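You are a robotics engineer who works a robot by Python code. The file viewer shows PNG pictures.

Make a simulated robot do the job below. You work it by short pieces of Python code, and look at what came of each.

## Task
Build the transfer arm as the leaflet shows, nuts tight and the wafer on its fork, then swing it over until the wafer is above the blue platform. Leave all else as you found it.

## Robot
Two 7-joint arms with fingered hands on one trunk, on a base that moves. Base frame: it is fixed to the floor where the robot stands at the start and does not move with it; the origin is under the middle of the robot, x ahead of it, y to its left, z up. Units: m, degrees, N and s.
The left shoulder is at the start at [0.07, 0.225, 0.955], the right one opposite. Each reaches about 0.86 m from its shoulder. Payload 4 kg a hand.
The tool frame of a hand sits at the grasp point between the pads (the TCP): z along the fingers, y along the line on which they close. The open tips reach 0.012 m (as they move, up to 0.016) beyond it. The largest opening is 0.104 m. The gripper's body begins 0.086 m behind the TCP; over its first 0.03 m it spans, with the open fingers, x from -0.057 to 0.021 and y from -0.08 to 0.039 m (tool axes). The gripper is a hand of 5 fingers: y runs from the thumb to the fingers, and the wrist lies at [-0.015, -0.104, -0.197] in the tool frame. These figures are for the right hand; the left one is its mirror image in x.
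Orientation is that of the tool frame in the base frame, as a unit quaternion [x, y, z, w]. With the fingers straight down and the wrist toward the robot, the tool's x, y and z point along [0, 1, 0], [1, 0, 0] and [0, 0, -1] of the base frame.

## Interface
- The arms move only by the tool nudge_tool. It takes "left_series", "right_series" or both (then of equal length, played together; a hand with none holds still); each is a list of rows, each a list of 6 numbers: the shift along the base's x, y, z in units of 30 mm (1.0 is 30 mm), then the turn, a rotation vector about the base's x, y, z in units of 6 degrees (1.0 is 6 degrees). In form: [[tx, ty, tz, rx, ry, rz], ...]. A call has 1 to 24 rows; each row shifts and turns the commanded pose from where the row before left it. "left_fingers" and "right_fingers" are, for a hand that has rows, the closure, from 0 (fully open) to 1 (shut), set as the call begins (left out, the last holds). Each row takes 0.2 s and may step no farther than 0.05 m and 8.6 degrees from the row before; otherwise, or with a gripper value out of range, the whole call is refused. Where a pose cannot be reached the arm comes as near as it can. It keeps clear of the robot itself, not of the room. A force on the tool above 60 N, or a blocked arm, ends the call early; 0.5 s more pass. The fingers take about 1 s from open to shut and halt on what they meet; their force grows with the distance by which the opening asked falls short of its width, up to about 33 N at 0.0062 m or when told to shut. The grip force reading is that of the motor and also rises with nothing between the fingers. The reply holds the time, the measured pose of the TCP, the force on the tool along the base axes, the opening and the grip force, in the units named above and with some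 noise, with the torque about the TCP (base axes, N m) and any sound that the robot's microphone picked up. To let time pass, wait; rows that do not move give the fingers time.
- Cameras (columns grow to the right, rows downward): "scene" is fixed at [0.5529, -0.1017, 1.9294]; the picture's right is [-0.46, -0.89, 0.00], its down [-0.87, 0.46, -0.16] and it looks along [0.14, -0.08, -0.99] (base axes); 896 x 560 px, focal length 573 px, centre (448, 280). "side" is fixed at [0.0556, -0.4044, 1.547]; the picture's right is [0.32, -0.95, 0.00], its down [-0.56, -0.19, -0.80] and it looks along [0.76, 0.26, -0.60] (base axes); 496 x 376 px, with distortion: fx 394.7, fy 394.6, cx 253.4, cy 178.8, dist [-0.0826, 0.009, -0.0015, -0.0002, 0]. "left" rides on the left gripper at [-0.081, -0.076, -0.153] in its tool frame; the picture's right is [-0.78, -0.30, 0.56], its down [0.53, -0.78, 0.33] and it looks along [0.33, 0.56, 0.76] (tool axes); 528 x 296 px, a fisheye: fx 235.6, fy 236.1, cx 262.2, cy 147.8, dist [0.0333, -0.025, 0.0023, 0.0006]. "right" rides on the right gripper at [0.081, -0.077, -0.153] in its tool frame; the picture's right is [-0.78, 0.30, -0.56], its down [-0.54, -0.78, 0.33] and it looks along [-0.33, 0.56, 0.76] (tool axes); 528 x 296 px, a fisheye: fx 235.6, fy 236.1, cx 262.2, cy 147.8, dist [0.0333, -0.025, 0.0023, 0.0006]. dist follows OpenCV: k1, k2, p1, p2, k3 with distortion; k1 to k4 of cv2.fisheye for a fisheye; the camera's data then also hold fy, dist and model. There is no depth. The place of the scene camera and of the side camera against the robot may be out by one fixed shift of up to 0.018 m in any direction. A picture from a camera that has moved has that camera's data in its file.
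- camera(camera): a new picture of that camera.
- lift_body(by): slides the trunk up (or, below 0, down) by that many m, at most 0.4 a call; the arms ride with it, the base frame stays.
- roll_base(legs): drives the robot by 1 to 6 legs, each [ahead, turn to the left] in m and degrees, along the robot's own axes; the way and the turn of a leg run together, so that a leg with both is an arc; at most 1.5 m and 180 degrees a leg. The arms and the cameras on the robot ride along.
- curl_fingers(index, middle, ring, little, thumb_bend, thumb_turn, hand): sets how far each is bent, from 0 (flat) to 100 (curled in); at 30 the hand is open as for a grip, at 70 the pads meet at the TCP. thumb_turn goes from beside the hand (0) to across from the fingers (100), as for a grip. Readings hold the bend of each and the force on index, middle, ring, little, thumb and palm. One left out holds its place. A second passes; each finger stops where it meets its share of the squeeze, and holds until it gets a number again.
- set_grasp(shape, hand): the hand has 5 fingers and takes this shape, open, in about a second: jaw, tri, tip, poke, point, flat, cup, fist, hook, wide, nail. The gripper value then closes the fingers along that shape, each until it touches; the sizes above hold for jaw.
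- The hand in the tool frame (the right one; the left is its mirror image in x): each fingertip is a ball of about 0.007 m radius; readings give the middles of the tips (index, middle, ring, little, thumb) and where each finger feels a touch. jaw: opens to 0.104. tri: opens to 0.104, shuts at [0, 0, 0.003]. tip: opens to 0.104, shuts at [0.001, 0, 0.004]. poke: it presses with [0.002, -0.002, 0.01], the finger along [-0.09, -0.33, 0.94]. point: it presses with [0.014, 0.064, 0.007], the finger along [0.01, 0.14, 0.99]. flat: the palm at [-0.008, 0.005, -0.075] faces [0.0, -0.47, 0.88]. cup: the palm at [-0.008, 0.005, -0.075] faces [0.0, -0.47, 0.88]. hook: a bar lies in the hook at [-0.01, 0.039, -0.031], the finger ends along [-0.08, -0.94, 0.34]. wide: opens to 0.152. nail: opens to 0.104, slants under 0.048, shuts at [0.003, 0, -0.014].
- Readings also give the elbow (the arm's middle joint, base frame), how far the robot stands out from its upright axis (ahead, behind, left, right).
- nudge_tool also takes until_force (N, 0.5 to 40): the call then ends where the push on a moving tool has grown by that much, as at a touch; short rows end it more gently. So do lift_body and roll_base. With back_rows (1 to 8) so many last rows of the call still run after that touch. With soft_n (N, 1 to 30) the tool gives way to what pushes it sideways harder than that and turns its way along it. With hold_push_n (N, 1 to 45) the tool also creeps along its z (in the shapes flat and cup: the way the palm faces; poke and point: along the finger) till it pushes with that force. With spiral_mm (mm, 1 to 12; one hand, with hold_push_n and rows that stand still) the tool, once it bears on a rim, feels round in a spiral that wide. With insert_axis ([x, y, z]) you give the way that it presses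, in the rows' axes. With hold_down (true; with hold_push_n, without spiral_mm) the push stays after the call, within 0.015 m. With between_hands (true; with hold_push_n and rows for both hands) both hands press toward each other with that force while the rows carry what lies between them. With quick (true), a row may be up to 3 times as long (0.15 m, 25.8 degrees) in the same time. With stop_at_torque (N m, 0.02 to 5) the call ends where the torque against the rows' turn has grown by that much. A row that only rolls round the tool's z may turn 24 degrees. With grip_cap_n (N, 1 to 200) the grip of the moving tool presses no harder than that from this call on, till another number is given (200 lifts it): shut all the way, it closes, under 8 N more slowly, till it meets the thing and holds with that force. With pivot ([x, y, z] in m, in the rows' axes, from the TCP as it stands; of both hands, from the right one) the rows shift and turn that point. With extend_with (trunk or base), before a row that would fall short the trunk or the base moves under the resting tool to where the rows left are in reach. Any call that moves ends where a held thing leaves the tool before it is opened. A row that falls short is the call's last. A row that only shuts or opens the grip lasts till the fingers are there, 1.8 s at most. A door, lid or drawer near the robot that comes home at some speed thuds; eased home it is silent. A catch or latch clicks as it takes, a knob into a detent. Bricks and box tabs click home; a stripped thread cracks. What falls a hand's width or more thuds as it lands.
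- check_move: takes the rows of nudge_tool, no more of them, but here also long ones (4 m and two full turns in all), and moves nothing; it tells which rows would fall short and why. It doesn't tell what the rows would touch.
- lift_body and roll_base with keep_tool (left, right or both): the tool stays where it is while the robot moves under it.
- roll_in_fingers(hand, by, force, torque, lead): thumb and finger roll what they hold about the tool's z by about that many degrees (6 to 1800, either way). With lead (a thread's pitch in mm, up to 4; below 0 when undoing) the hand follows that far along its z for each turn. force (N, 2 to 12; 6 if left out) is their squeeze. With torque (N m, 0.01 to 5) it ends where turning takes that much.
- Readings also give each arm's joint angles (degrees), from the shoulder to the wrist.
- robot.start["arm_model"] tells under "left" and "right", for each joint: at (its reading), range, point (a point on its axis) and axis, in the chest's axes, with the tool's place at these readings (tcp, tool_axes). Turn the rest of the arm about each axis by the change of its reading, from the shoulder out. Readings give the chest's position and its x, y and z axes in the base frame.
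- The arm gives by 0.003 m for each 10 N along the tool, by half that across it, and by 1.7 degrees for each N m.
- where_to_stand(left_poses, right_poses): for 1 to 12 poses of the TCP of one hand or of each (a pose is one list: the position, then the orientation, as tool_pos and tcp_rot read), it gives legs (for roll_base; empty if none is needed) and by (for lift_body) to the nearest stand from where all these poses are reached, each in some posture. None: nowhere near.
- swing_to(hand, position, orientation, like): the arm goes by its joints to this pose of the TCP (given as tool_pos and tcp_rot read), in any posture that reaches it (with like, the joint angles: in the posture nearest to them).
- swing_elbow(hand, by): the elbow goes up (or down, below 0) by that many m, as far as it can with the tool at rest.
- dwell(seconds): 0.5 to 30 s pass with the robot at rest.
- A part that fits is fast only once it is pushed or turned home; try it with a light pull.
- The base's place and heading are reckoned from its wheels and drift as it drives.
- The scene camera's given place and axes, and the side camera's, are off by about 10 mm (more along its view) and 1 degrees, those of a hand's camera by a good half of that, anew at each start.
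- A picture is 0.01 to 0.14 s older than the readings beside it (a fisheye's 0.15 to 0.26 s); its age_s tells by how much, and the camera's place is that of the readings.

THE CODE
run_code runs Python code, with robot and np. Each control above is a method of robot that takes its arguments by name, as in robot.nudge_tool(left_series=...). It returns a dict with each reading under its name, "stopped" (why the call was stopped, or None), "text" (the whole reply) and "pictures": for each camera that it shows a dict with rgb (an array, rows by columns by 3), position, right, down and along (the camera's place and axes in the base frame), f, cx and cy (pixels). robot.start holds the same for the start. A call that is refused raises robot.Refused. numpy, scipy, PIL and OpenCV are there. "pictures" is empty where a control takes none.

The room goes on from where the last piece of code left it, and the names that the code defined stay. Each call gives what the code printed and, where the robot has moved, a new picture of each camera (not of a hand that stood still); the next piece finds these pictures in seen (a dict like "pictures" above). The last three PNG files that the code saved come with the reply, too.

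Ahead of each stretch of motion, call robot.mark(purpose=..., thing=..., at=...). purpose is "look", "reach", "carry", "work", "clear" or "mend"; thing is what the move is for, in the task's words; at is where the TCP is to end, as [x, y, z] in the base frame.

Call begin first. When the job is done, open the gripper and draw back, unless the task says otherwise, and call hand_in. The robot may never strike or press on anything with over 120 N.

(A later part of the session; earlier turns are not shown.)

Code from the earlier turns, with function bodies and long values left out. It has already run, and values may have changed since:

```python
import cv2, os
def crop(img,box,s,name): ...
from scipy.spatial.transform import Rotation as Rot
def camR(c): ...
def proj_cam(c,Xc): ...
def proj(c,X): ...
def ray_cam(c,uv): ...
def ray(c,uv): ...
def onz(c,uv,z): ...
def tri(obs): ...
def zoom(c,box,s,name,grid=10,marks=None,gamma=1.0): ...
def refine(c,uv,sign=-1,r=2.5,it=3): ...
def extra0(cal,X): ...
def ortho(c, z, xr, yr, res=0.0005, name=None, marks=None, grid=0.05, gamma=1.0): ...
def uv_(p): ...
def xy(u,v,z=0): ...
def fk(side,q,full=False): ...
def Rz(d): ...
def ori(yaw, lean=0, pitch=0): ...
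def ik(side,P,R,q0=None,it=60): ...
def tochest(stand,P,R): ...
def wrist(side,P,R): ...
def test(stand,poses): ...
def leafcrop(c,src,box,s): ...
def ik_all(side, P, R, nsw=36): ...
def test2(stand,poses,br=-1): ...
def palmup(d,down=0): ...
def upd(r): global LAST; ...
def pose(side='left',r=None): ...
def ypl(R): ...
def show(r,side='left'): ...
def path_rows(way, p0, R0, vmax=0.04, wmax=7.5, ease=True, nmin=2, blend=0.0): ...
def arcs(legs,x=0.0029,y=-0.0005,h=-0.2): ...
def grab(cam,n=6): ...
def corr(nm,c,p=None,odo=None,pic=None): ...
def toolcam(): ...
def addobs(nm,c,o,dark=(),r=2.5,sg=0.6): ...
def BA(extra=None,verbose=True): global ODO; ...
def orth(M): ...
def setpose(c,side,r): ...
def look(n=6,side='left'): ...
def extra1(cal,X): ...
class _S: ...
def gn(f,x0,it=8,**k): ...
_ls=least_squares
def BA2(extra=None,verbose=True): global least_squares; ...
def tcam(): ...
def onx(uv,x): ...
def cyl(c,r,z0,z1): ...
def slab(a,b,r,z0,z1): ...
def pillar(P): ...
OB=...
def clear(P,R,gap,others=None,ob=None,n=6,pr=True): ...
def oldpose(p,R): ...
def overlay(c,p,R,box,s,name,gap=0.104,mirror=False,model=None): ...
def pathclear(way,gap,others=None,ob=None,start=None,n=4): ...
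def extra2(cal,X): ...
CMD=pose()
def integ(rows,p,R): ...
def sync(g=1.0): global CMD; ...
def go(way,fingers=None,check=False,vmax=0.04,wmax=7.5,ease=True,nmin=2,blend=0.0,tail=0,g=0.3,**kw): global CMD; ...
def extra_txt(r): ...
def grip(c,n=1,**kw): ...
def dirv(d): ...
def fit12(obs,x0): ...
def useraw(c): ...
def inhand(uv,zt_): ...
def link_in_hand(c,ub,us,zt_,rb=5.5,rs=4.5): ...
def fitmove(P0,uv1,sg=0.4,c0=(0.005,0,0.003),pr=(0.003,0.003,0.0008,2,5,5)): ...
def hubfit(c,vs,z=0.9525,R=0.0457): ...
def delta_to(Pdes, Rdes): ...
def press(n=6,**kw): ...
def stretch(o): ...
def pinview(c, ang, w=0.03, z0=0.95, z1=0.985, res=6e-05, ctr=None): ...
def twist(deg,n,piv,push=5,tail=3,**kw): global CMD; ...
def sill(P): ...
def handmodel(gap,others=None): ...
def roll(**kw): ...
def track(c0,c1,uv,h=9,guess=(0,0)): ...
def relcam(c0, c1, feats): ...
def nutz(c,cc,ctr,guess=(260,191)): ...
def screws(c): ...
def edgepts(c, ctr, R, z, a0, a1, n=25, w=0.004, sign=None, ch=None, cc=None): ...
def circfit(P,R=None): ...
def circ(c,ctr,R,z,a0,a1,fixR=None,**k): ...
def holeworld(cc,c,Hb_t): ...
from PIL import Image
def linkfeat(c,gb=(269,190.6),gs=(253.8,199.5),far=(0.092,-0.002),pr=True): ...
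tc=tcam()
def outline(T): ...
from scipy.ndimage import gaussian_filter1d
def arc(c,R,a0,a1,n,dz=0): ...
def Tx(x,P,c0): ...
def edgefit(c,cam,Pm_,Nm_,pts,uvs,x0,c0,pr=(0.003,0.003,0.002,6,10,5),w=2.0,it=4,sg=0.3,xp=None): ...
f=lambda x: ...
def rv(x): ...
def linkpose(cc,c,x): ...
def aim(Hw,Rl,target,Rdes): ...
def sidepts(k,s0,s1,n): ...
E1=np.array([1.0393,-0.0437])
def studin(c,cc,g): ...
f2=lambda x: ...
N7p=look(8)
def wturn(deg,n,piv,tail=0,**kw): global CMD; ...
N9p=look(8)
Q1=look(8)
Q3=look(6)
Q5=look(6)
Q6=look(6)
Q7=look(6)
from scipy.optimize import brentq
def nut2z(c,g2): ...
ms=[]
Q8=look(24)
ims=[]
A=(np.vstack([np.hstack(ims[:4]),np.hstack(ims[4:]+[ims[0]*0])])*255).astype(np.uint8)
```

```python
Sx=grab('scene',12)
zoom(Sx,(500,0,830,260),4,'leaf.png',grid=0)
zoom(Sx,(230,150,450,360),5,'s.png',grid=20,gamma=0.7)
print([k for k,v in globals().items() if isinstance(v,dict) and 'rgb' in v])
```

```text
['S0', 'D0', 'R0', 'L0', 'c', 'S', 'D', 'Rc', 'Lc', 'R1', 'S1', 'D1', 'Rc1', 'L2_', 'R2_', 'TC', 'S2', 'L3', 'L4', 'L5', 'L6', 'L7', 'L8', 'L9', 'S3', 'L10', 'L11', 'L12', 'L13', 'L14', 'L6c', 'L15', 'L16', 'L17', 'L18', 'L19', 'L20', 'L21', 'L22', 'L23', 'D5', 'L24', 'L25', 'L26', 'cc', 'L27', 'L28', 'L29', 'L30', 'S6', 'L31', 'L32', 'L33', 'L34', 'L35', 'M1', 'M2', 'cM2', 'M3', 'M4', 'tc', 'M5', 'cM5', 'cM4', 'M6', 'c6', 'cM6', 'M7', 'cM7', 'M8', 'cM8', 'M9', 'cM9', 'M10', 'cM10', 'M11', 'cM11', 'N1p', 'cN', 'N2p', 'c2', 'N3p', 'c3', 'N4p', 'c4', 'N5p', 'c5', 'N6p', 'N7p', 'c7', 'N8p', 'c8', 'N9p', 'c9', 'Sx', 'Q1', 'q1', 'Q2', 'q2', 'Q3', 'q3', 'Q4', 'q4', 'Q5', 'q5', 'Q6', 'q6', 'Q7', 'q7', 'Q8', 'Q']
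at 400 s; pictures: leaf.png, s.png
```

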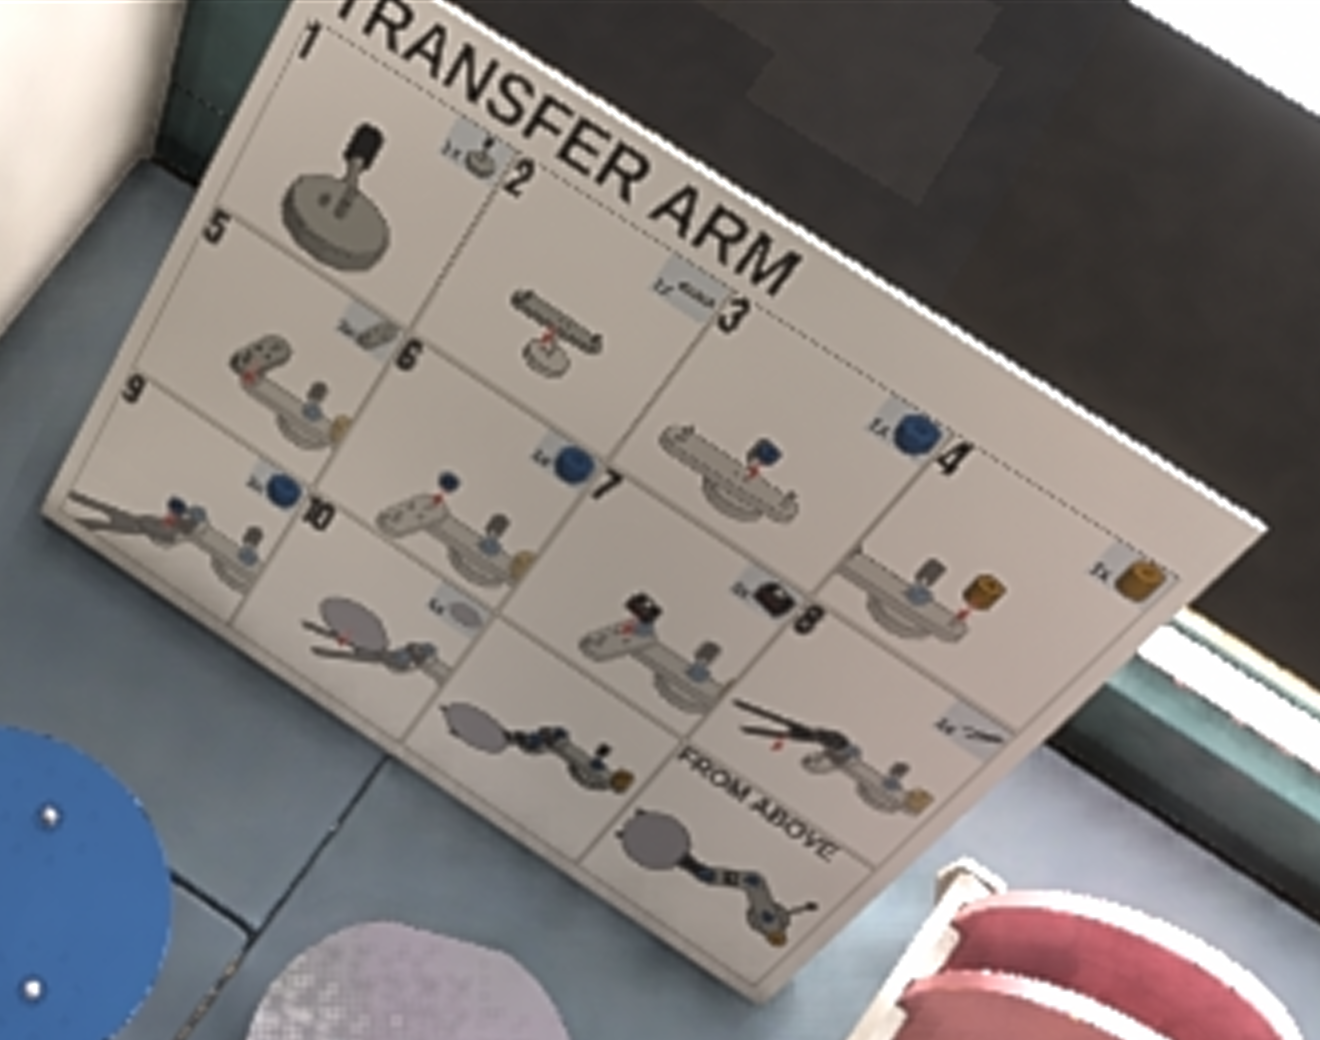

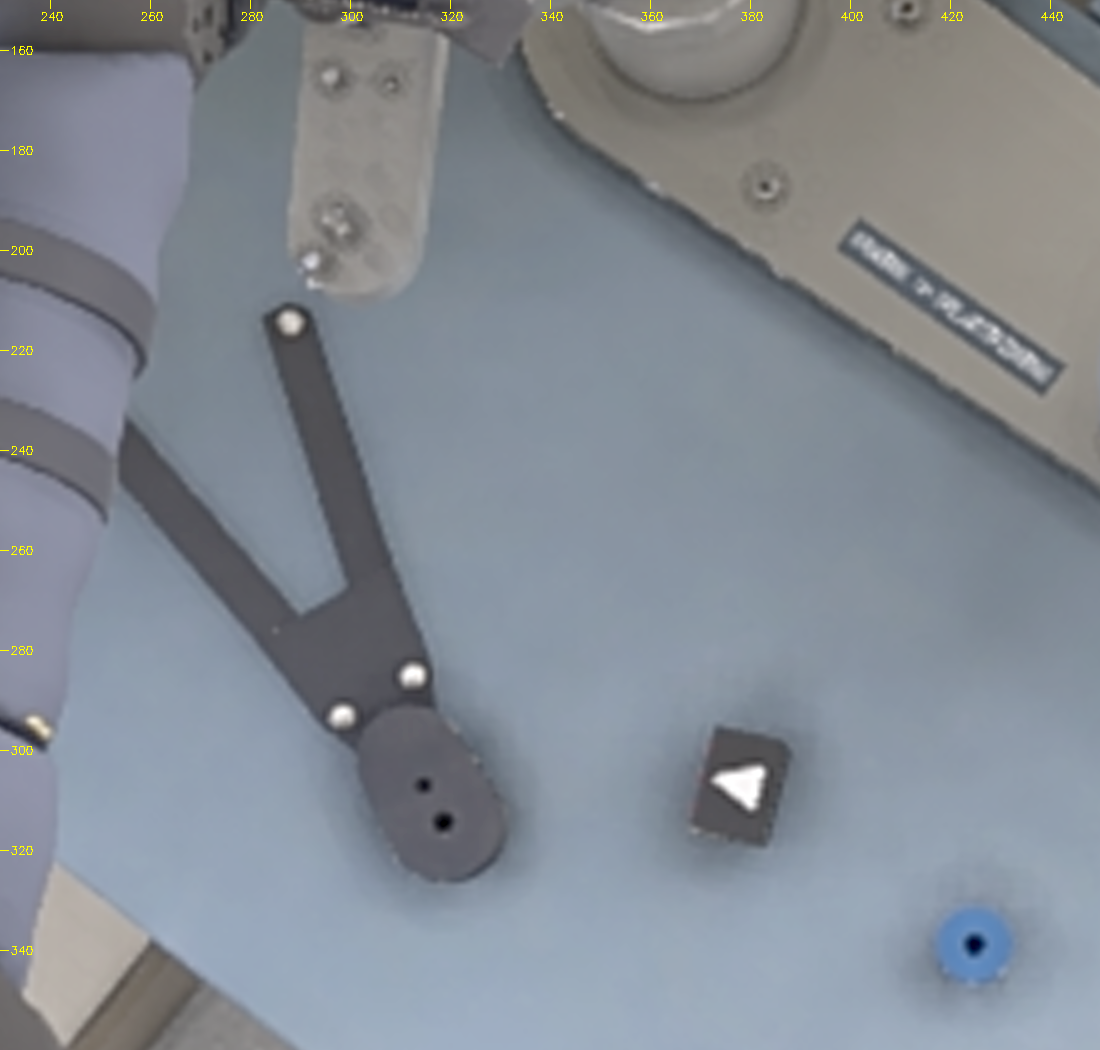

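```python
cS=corr('scene',Sx)
cor=np.array([(372.8,295.3),(387,298),(383,319.2),(368,316)])
W=np.array([onz(cS,u,0.879) for u in cor]); print(np.round(W,4),W.mean(0)); 
tri_=np.array([onz(cS,u,0.879) for u in [(372,305.6),(383.5,302.5),(381,312.5)]]); print(tri_, np.degrees(np.arctan2(*(tri_[0]-tri_[1:].mean(0))[1::-1])))
print(np.degrees(np.arctan2(*(W[0]-W[3])[1::-1])),np.degrees(np.arctan2(*(W[1]-W[2])[1::-1])))
for u,z in [((425,338.7),0.874),((318.7,314.3),0.869),((314.6,307),0.869),((296,165.3),0.99),((308.2,166.8),0.99),((297.5,193.5),1.0),((292,202),0.99)]: print(u,np.round(onz(cS,u,z),4))
SC=W.mean(0)
p,R=pose(); Rs1=ori(-39); Ps1=np.array([SC[0],SC[1],0.915])
way=[(p+[0,0,0.035],R),(np.array([0.9,-0.035,1.03]),ori(-35)),(Ps1+[0.01,0,0.04],Rs1),(Ps1,Rs1)]
pathclear(way,0.045,'tip'); go(way,check=True)
```

```text
[[ 0.7609 -0.0227  0.879 ]
 [ 0.7442 -0.0438  0.879 ]
 [ 0.7123 -0.0197  0.879 ]
 [ 0.7304  0.0022  0.879 ]] [ 0.73696263 -0.0209648   0.879     ]
[[ 0.74433959 -0.01284616  0.879     ]
 [ 0.73966313 -0.03426722  0.879     ]
 [ 0.72512688 -0.02190015  0.879     ]] 51.90737399519507
-39.19662902071574 -37.082972319862236
(425, 338.7) [ 0.6451 -0.0718  0.874 ]
(318.7, 314.3) [0.7776 0.083  0.869 ]
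(314.6, 307) [0.7935 0.0839 0.869 ]
(296, 165.3) [ 1.0045 -0.011   0.99  ]
(308.2, 166.8) [ 0.9922 -0.0286  0.99  ]
(297.5, 193.5) [0.9526 0.0072 1.    ]
(292, 202) [0.9475 0.0229 0.99  ]
[(1.7, 'L2pins', 'thtip', [1.038, -0.044, 1.005]), (12.9, 'L2', 'thtip', [1.038, -0.044, 1.005]), (18.2, 'L1stud', 'thtip', [1.038, -0.044, 1.005]), (25.1, 'L2stud', 'thtip', [0.974, -0.04, 1.03])]
12 rows: every row is in reach
left fingertips at the last pose, as now bent (base frame): [[0.742, -0.038, 0.911], [0.756, -0.025, 0.91], [0.75, 0.001, 0.98], [0.756, 0.011, 0.984], [0.723, -0.011, 0.912]]
at 400 s; pictures: scene, side
```

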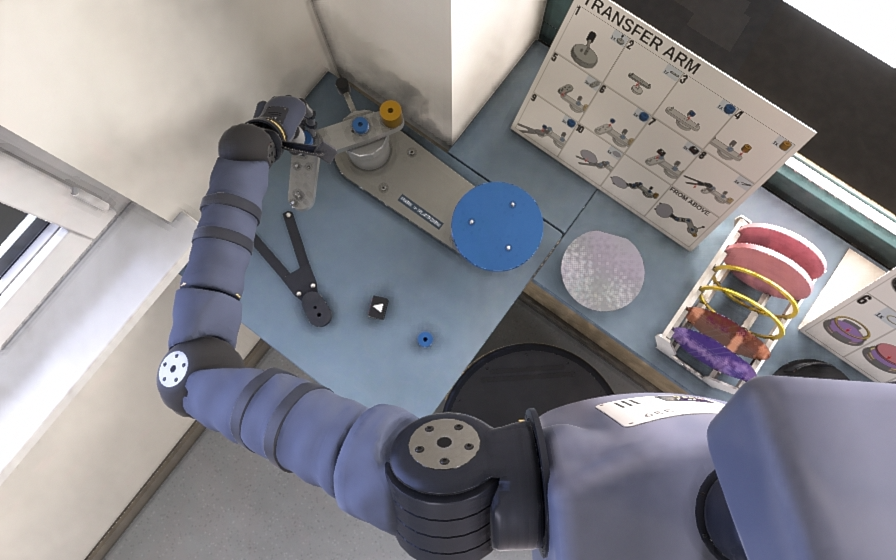

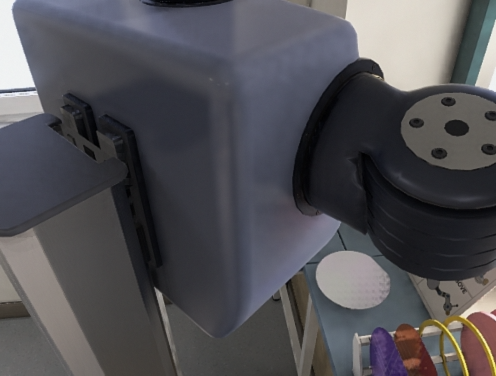

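```python
robot.mark(purpose='clear',thing='blue nut',at=[float(x) for x in p+[0,0,0.035]])
r=grip(0.62,2)
r=go([(CMD[0]+[0,0,0.03],CMD[1])],vmax=0.015,ease=False)
robot.mark(purpose='reach',thing='sensor',at=[float(SC[0]),float(SC[1]),0.876])
r=go(way[1:],fingers=0.4,vmax=0.04,blend=0.8,tail=2)
T1=look(8); t1=corr('left',T1)
zoom(T1,(200,130,360,280),6.5,'a.png',grid=10,gamma=0.7,marks=proj(t1,W))
```

```text
t 402.1 stop: None | pos [ 1.0381 -0.0436  0.995 ] yaw/lean/pitch [-33.03  -0.25   0.26] F [-0.8, -0.4, -0.1] M [0.02, -0.01, 0.0] gap 0.0404 grip 0.1
   q [37.7, 60.4, -46.8, 77.1, 68.4, -43.0, -0.3] elbow [0.6911, 0.1749, 1.2493] ff [0.0, 0.0, 0.1, 0.0, 0.0, 0.0] chest z 1.3814
   tips [[-0.0103, 0.0261, 0.0038], [0.0092, 0.0271, 0.0038], [0.0247, -0.0077, -0.0558], [0.0364, -0.0069, -0.0631], [0.0004, -0.0286, 0.0028]]
   > left_mean force: [-0.44, -0.3, 0.06]
   > left joints allow a turn about the tool's z of: [70.0, -150.0]
t 403.0 stop: None | pos [ 1.0382 -0.0442  1.0267] yaw/lean/pitch [-33.03  -0.35   0.32] F [0.6, 0.0, -0.6] M [-0.01, -0.04, -0.01] gap 0.0404 grip 0.1
   q [39.4, 62.4, -45.8, 80.4, 68.6, -46.6, 1.3] elbow [0.694, 0.1834, 1.2625] ff [0.0, 0.0, 0.1, 0.0, 0.0, 0.1] chest z 1.3814
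   meas-cmd mm [ 0.4 -0.7  1.5] deg [ 0.06 -0.1  -0.51]
   > left joints allow a turn about the tool's z of: [70.0, -150.0]
t 405.9 stop: None | pos [ 0.7346 -0.0214  0.9155] yaw/lean/pitch [-39.07  -0.2   -0.16] F [0.2, -0.1, 0.0] M [0.02, 0.0, -0.04] gap 0.0608 grip 0.1
   q [1.2, 85.5, -62.8, 122.7, -15.4, -28.1, 87.8] elbow [0.6141, 0.2601, 1.3428] ff [0.0, 0.0, 0.0, 0.0, 0.0, 0.1] chest z 1.3814
   meas-cmd mm [-2.4 -0.4  0.5] deg [ 0.26 -0.   -0.07]
   > left_mean force: [0.13, -0.2, -0.17]
   > left joints allow a turn about the tool's z of: [20.0, -130.0]
at 406 s; pictures: scene, left, side, a.png
```

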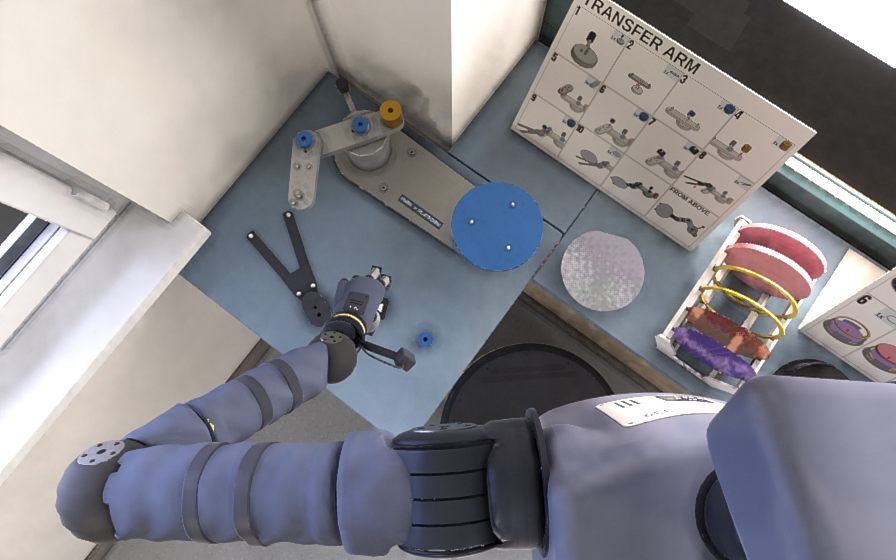

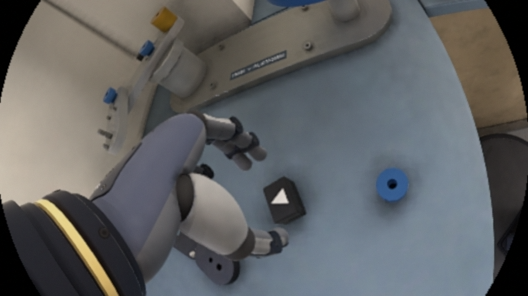

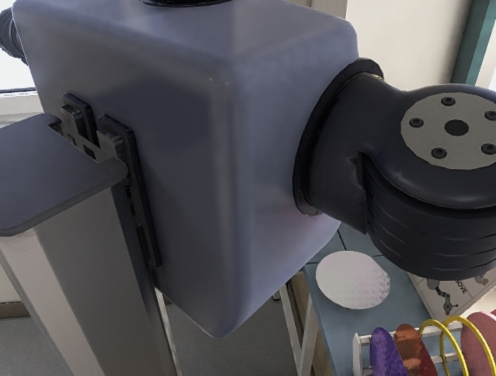

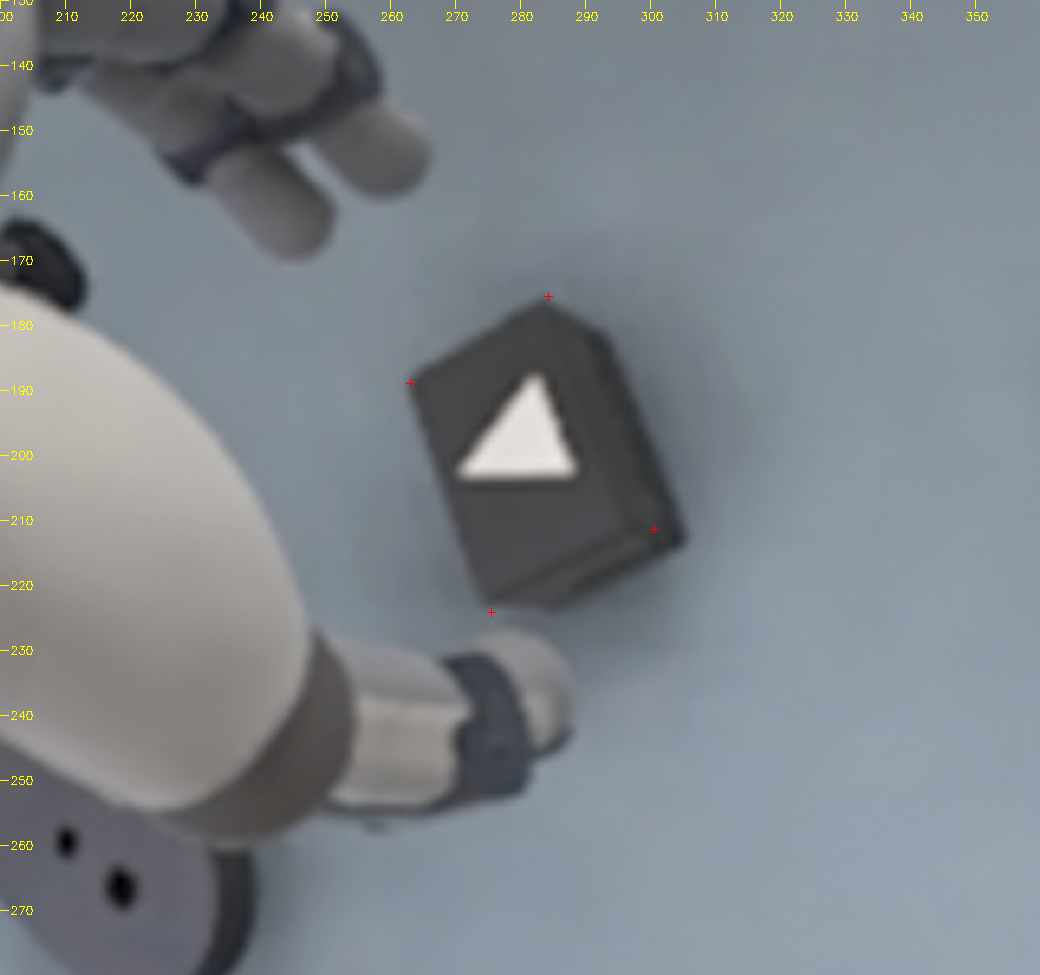

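```python
def boxc(x,z0):
    cx,cy,a,la,lb,h=x; d=dirv(a); n=dirv(a-90)
    c=np.array([cx,cy,z0])
    top=[c+sa*la/2*d+sb*lb/2*n+[0,0,h] for sa,sb in[(1,1),(-1,1),(-1,-1),(1,-1)]]
    return np.array(top+[t-[0,0,h] for t in top])
U=np.array([(262.8,187.6),(284,175.8),(297,211),(274.2,222.8),(293.8,181.7),(305.8,213.3),(285,224.2)]); idx=[0,1,2,3,5,6,7]
s=_ls(lambda x:(proj(t1,boxc(x,0.857)[idx])-U).ravel(),[*SC[:2],51,0.026,0.038,0.022],x_scale=[1e-3,1e-3,1,1e-3,1e-3,1e-3]); print(np.round(s.x,4),np.round(s.fun,1)); xb=s.x
ar=np.array([onz(t1,u,0.857+xb[5]) for u in [(270,203.5),(282.4,186.8),(288.8,203.1)]]); print(np.round((ar-[*xb[:2],0])@np.array([dirv(xb[2]),dirv(xb[2]-90)]).T,4))
zoom(T1,(250,165,320,235),14,'a.png',grid=10,gamma=0.5,marks=proj(t1,boxc(xb,0.857)))
Sx=grab('scene',12); cS=corr('scene',Sx); ortho(cS,0.9815,(0.92,1.07),(-0.08,0.05),res=0.00015,name='o.png',grid=0.02)
```

```text
[ 7.38700e-01 -2.08000e-02  4.91642e+01  2.59000e-02  3.81000e-02
  2.20000e-02] [ 0.2  0.4 -0.2  0.3 -0.1  0.2 -0.2 -0.4 -0.1 -0.7  0.5  0.3 -0.1 -0.2]
[[ 0.0108  0.0003]
 [-0.0077  0.0097]
 [-0.0082 -0.0083]]
at 406 s; pictures: a.png, o.png
```

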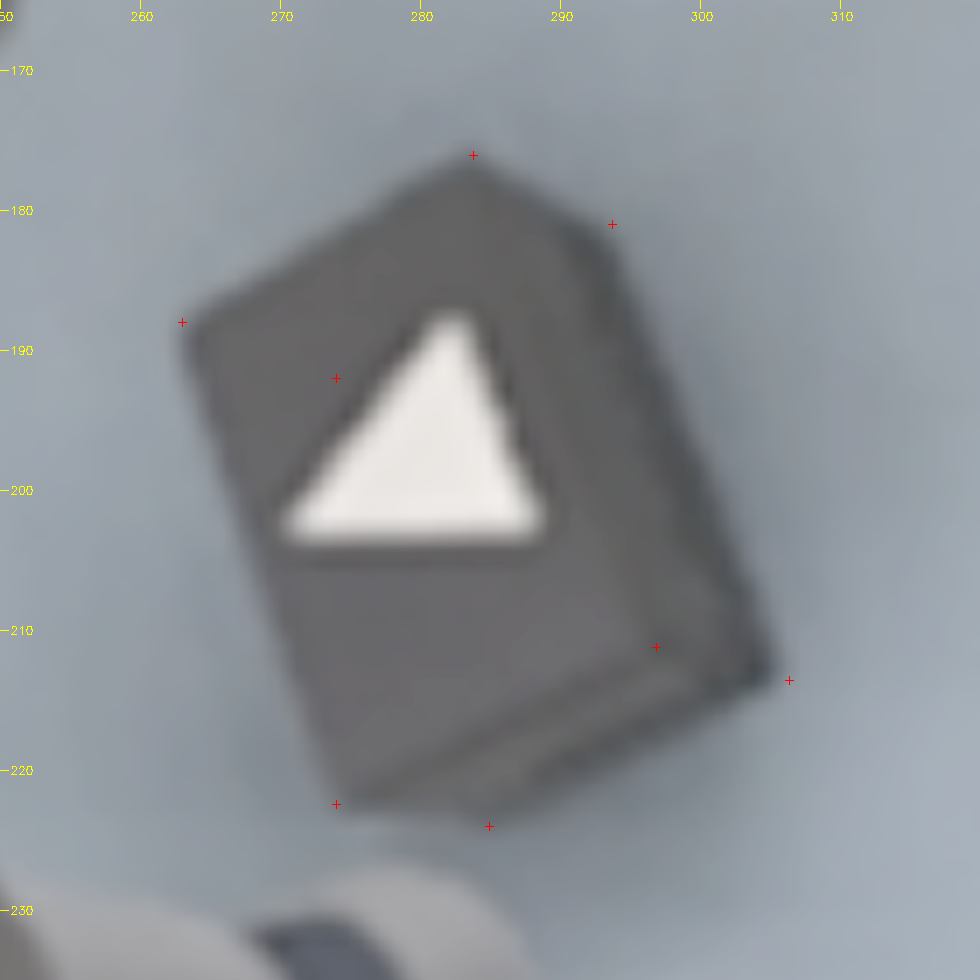

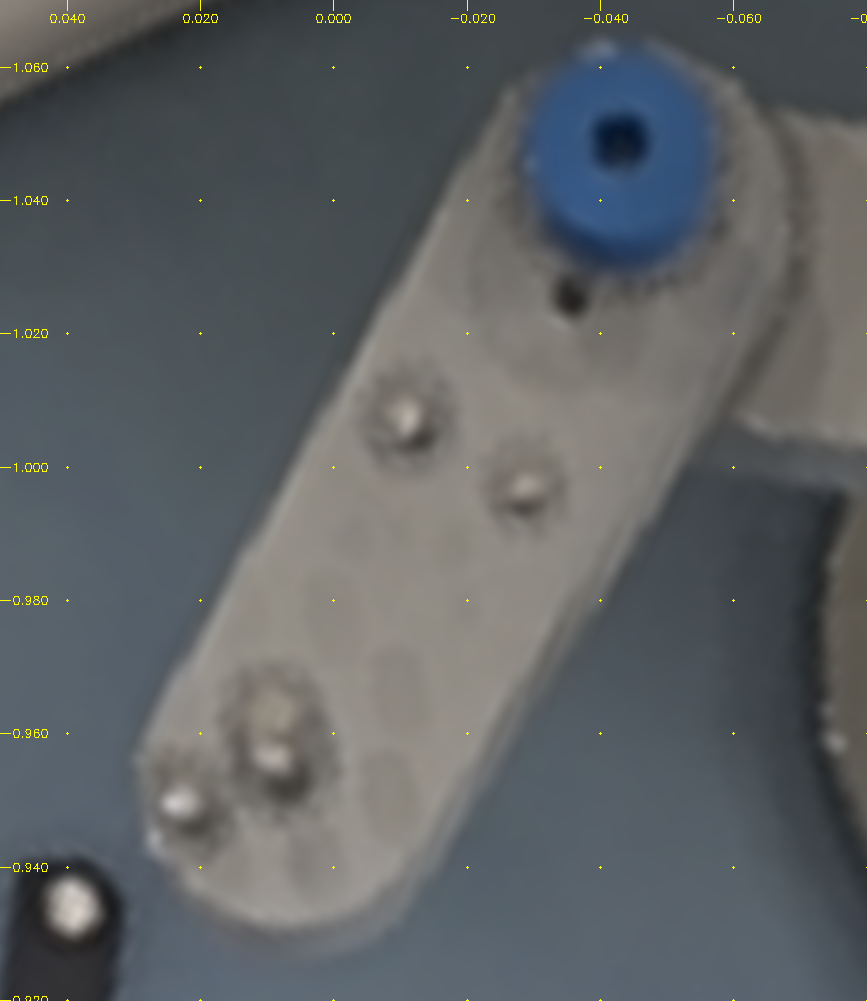

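```python
Rg=ori(xb[2]-90); Pg=np.array([xb[0],xb[1],0.876])-Rg@np.array([0.0005,0,0])
t=delta_to(Pg,Rg)
r=go([(t[0]+[0,0,0.022],t[1]),t],fingers=0.44,vmax=0.012,tail=2)
T2=look(6); t2=corr('left',T2)
zoom(T2,(215,150,305,240),11,'a.png',grid=10,gamma=0.6,marks=proj(t2,boxc(xb,0.857)))
print(Pg,r['left_fingertips'])
```

```text
t 407.3 stop: None | pos [ 0.7393 -0.0216  0.8751] yaw/lean/pitch [-4.107e+01  2.600e-01  1.000e-02] F [0.1, -0.4, 0.3] M [-0.03, 0.0, 0.02] gap 0.0575 grip 0.0
   q [0.8, 79.3, -62.8, 114.4, -17.9, -23.6, 86.3] elbow [0.6114, 0.2566, 1.3043] ff [0.1, 0.1, 0.0, 0.0, 0.0, 0.0] chest z 1.3814
   meas-cmd mm [-0.7 -0.7 -0.6] deg [-0.02  0.15 -0.29]
   > left_mean force: [0.46, -0.01, -0.11]
   > left joints allow a turn about the tool's z of: [20.0, -140.0]
[ 0.73836513 -0.02119558  0.876     ] [[-0.0101, 0.0367, 0.0043], [0.0087, 0.0358, 0.0037], [0.0247, -0.007, -0.0553], [0.0363, -0.0079, -0.061], [-0.0001, -0.0367, 0.0029]]
at 407 s; pictures: scene, left, side, a.png
```

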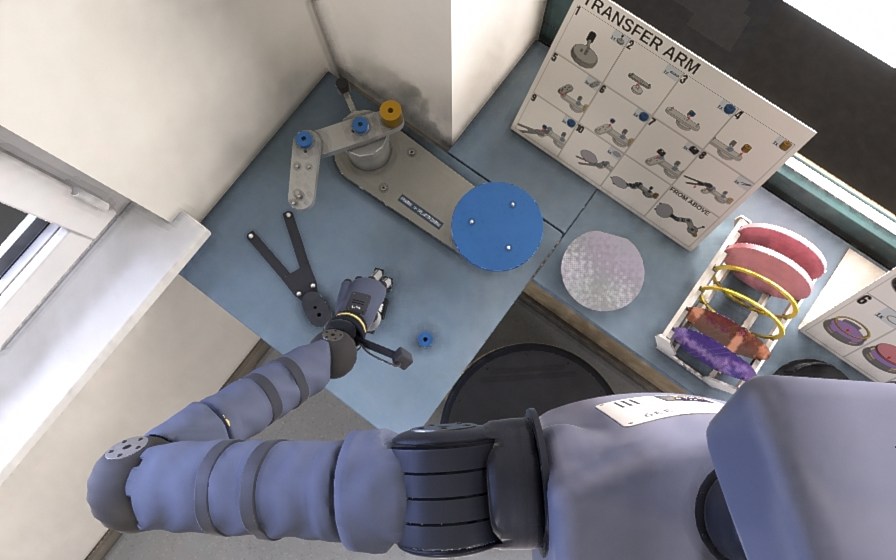

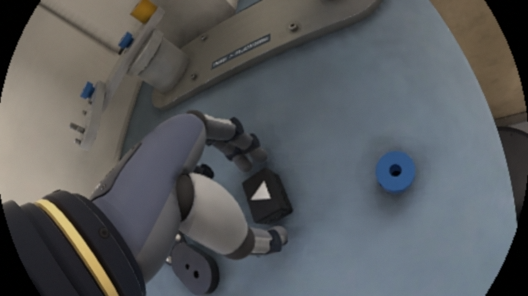

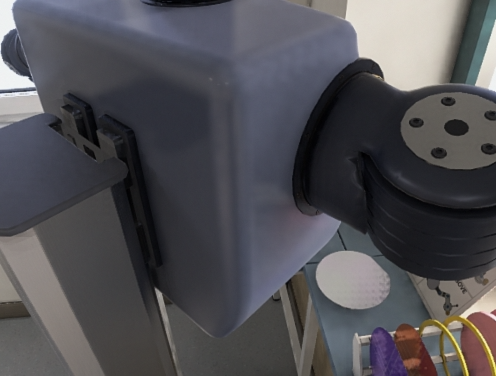

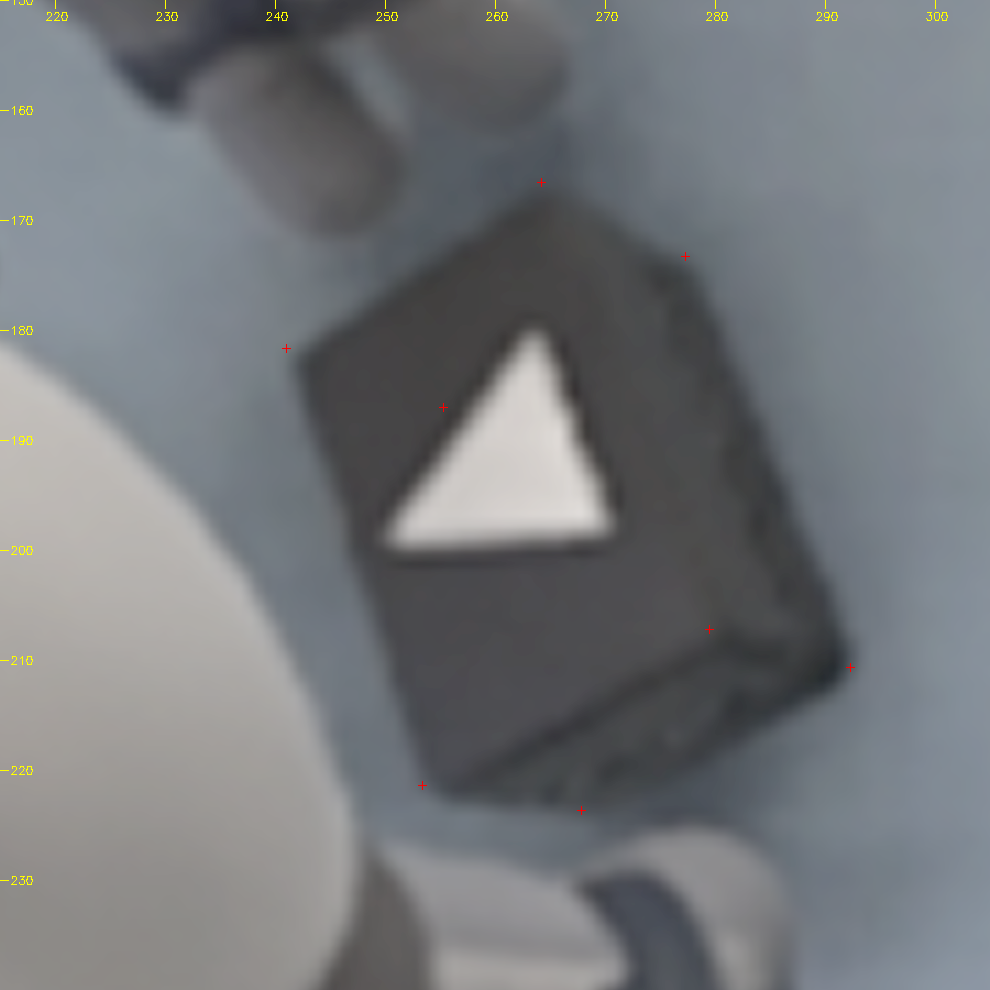

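```python
r=grip(1.0,5,grip_cap_n=14); print(r['left_touch'])
T3=look(10); t3=corr('left',T3)
zoom(T3,(215,150,305,240),11,'a.png',grid=10,gamma=0.6,marks=proj(t3,boxc(xb,0.857)))
```

```text
t 409.6 stop: None | pos [ 0.7392 -0.0217  0.8753] yaw/lean/pitch [-41.07   0.3    0.11] F [0.6, -0.1, 1.0] M [0.01, 0.0, -0.02] gap 0.0341 grip 14.1
   q [0.8, 79.4, -62.8, 114.5, -18.0, -23.6, 86.4] elbow [0.6114, 0.2566, 1.3043] ff [6.9, 6.6, 0.0, 0.0, 13.5, 0.0] chest z 1.3814
   tips [[-0.0086, 0.0232, 0.0042], [0.0091, 0.0232, 0.004], [0.0245, -0.0064, -0.0644], [0.0369, -0.0061, -0.0689], [0.0004, -0.0272, 0.0031]]
   > left_mean force: [0.14, -0.12, 0.05]
   > left_touch: [[-0.0084, 0.0192, 0.0039], [0.0088, 0.0187, 0.0037], -, -, [0.0001, -0.022, 0.0031]]
   > left joints allow a turn about the tool's z of: [20.0, -140.0]
[[-0.0084, 0.0192, 0.0039], [0.0088, 0.0187, 0.0037], None, None, [0.0001, -0.022, 0.0031]]
at 410 s; pictures: scene, left, side, a.png
```

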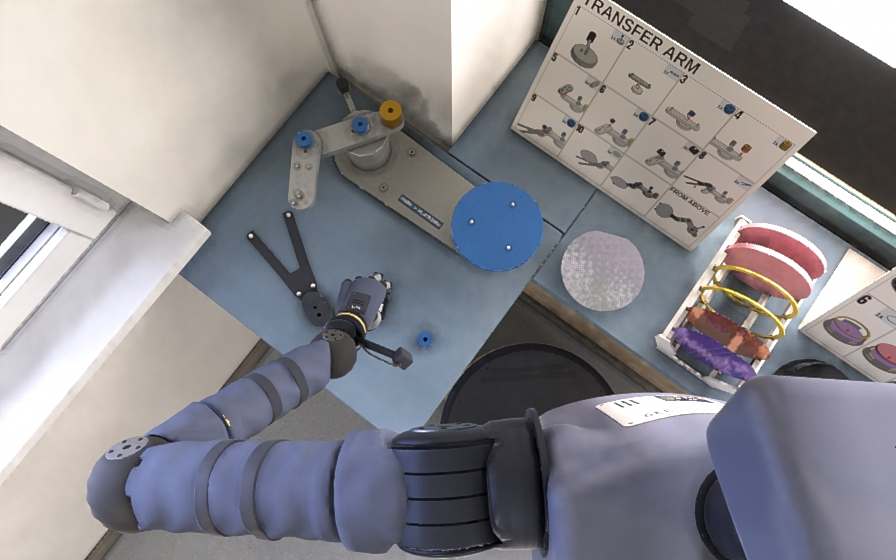

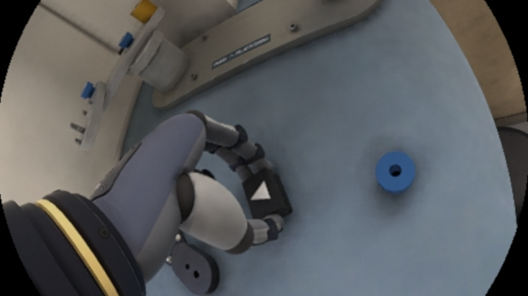

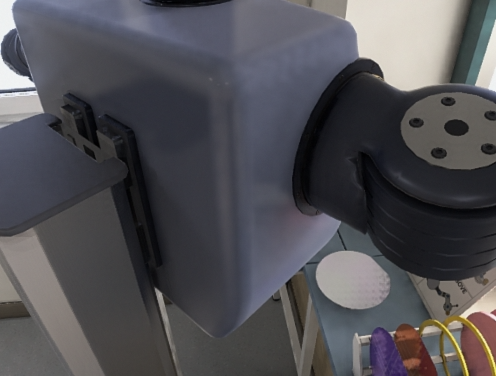

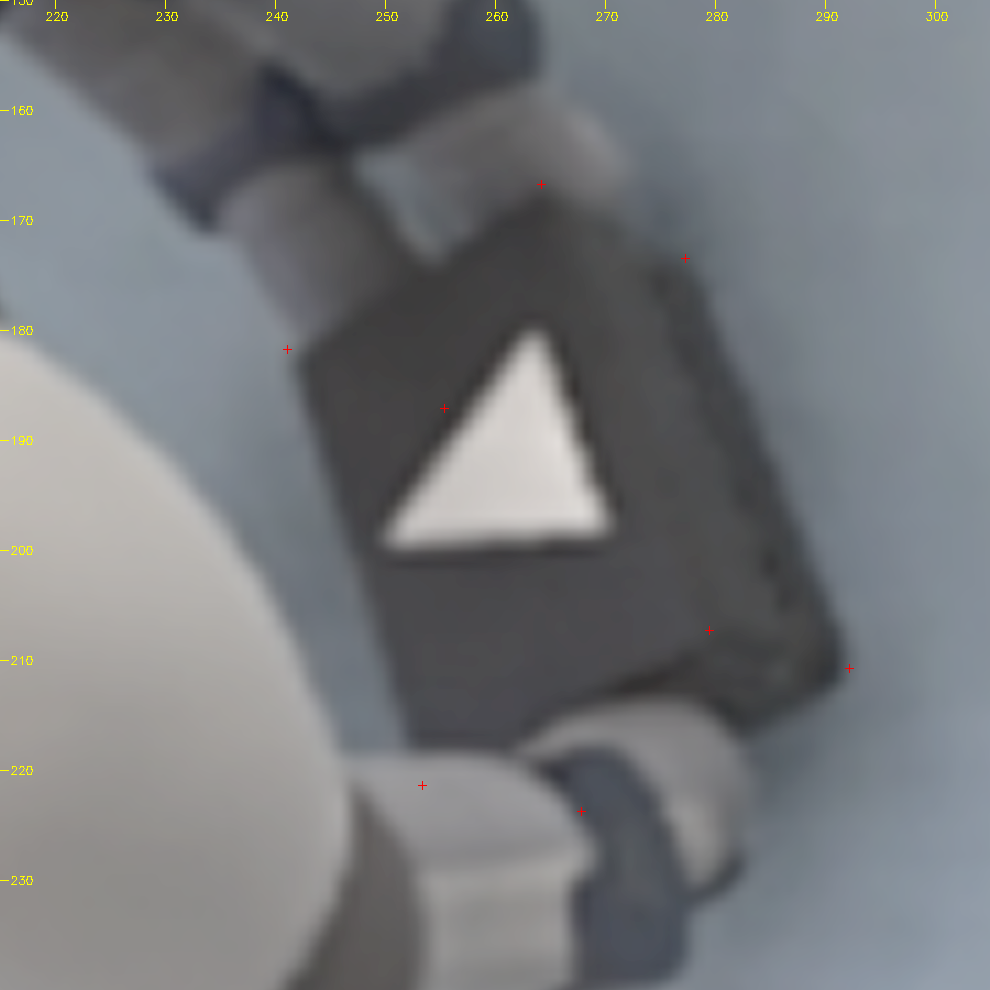

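```python
def linefit(c,cam,segs_fn,x0,scale,w=2.0,it=4,prior=None,n=9):
    x=np.array(x0,float); g=c['f32']; ts=np.linspace(0.15,0.85,n)
    def pts(x):
        S=segs_fn(x); return np.array([a+(b-a)*t for a,b in S for t in ts]),np.array([(b-a) for a,b in S for t in ts])
    for k in range(it):
        P,D=pts(x); u=proj(cam,P); t=proj(cam,P+0.01*D)-u; t/=np.linalg.norm(t,axis=1)[:,None]; nn=np.c_[t[:,1],-t[:,0]]
        ss=np.arange(-w-2,w+2.01,0.1); Q=(u[:,None,:]+ss[None,:,None]*nn[:,None,:]).astype(np.float32)
        v=cv2.remap(g,Q[...,0],Q[...,1],cv2.INTER_CUBIC); d=np.linalg.norm(gaussian_filter1d(v,5,axis=1,order=1),axis=2); d[:,np.abs(ss)>w]=0
        E=u+ss[d.argmax(1)][:,None]*nn; wt=np.clip(d.max(1)/0.8,0.1,1)
        f=lambda x: np.r_[((proj(cam,pts(x)[0])-E)*nn).sum(1)*wt/0.25,(x-np.array(x0))/np.array(prior) if prior is not None else []]
        s=_ls(f,x,x_scale=scale,loss='soft_l1'); x=s.x
    sd=np.sqrt(np.diag(np.linalg.inv(s.jac.T@s.jac))); print('fit',np.round(x,4),'sd',np.round(sd,4),'rms',round(np.sqrt((f(x)**2).mean()),2)); return x,E
ed=[(0,1),(1,5),(5,6),(6,7),(7,3),(3,0),(2,3)]
def bsegs(x,z0=0.857): B=boxc(x,z0); return [(B[i],B[j]) for i,j in ed]
pri=[1,1,100,1,1,0.0003]
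xb1,_=linefit(T1,t1,bsegs,xb,[1e-3,1e-3,1,1e-3,1e-3,1e-3],prior=pri)
xb2,E=linefit(T2,t2,bsegs,xb,[1e-3,1e-3,1,1e-3,1e-3,1e-3],prior=pri)
def arrowfit(c,cam,x,z0=0.857):
    C=np.array([x[0],x[1],z0+x[5]]); d=dirv(x[2]); n=dirv(x[2]-90)
    def sg(y):
        A=[C+y[0]*d+y[1]*n,C+y[2]*d+y[3]*n,C+y[4]*d+y[5]*n]; return [(A[0],A[1]),(A[1],A[2]),(A[2],A[0])]
    return linefit(c,cam,sg,[0.0108,0,-0.008,0.009,-0.008,-0.009],1e-3)[0]
ya=arrowfit(T2,t2,xb2); ya1=arrowfit(T1,t1,xb1)
# pins from earlier hand pictures
for c,g,hubang in [(N9p,[(266.8,280.5),(287.3,282)],96.7),(Q7,[(276,249),(295.5,239.5)],82)]:
    cc=corr('left',c); P=np.array([onz(cc,u,0.9825) for u in g]); u2=refine(c,(266,225.5) if c is N9p else (257.4,192),-1,6); n2=onz(cc,u2,0.9988)
    m=P.mean(0)-n2; print(np.round(P,4),np.linalg.norm(P[0]-P[1]),np.linalg.norm(m[:2]),np.degrees(np.arctan2(m[1],m[0]))-hubang+82,np.degrees(np.arctan2(*(P[0]-P[1])[1::-1]))+90-hubang+82)
```

```text
fit [ 7.38600e-01 -2.07000e-02  5.03809e+01  2.60000e-02  3.81000e-02
  2.33000e-02] sd [2.00e-04 1.00e-04 3.96e-01 2.00e-04 2.00e-04 4.00e-04] rms 1.59
fit [ 7.37300e-01 -2.06000e-02  4.96241e+01  2.60000e-02  3.80000e-02
  2.32000e-02] sd [1.000e-04 1.000e-04 3.323e-01 2.000e-04 1.000e-04 3.000e-04] rms 1.68
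fit [ 0.0104  0.0002 -0.0082  0.0089 -0.0081 -0.008 ] sd [0.0003 0.0002 0.0002 0.0002 0.0002 0.0002] rms 0.48
fit [ 0.0099  0.0004 -0.0085  0.0088 -0.008  -0.0083] sd [0.0004 0.0002 0.0002 0.0003 0.0002 0.0002] rms 0.36
[[ 0.9721 -0.0196  0.9825]
 [ 0.9669 -0.0383  0.9825]] 0.01941335813490531 0.04609161662683471 150.20145904952193 149.90855727230968
[[ 1.0057 -0.0103  0.9825]
 [ 0.9956 -0.0268  0.9825]] 0.01931328169527679 0.04604044381700752 147.5445426746839 148.63687620429704
at 410 s; pictures: none, as the robot has not moved
```

```python
Q_=camR(tc)@camR(t2).T
SBt=tc['position']+Q_@(np.array([xb2[0],xb2[1],0.857])-t2['position']); SRt=Q_@ori(xb2[2]-90); print(SBt,np.degrees(Rot.from_matrix(SRt).as_rotvec()))
A2=150.0; PM=np.array([*E1,0.9815])+0.046*dirv(A2)
Rh=ori(A2-90)@SRt.T; Ph=PM+[0,0,0.034]-Rh@SBt
OB['nut2']=cyl(E1,0.014,0.98,0.999)
p,R=pose()
way=[(p+[0.01,0,0.06],R),(np.array([0.86,-0.025,1.04]),ori(10)),(Ph+[-0.03,0,0.008],ori(52)),(Ph,Rh)]
pathclear(way,0.038,'tip'); go(way,check=True); print(Ph,ypl(Rh))
robot.mark(purpose='carry',thing='sensor',at=[float(x) for x in Ph-[0,0,0.034]])
r=go(way,vmax=0.04,blend=0.8,tail=3)
T4=look(10); t4=corr('left',T4)
pins=np.array([PM+k*0.0097*dirv(A2+90)+[0,0,z] for k in(-1,1) for z in(0,0.009)])
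zoom(T4,(220,140,360,270),7.5,'a.png',grid=10,gamma=0.7,marks=proj(t4,pins))
```

```text
[-0.00051806 -0.00219723  0.01810214] [ 0.00784044  0.25618032 -0.69824782]
[(17.0, 'table', 'idxtip', [0.741, -0.022, 0.885]), (26.4, 'L2stud', 'idxtip', [0.933, -0.021, 1.041]), (31.4, 'L2pins', 'thtip', [1.0, -0.019, 1.034]), (41.4, 'L2', 'idxtip', [1.0, -0.019, 1.034])]
17 rows: every row is in reach
left fingertips at the last pose, as now bent (base frame): [[1.02, -0.003, 1.028], [1.005, 0.006, 1.028], [0.976, -0.01, 1.096], [0.966, -0.004, 1.101], [0.987, -0.041, 1.029]]
[ 1.000068   -0.01850744  1.0336    ] [5.93e+01 2.60e-01 1.00e-02]
t 414.5 stop: None | pos [ 1.0023 -0.0189  1.0324] yaw/lean/pitch [59.04  0.2  -0.3 ] F [-0.4, 0.8, -0.6] M [0.03, -0.01, -0.03] gap 0.0343 grip 14.1
   q [42.9, 49.8, -46.4, 86.9, 25.9, -102.2, 103.3] elbow [0.7183, 0.1242, 1.229] ff [6.6, 6.5, 0.1, 0.0, 13.1, 0.0] chest z 1.381
   meas-cmd mm [ 2.2 -0.4 -1.2] deg [-0.24  0.21 -0.26]
   > left_mean force: [-0.01, 0.09, -0.05]
   > left_touch: [[-0.0092, 0.0197, 0.0042], [0.009, 0.0178, 0.0041], -, -, [-0.0006, -0.0211, 0.0038]]
   > left joints allow a turn about the tool's z of: [190.0, -100.0]
at 414 s; pictures: scene, left, side, a.png
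```

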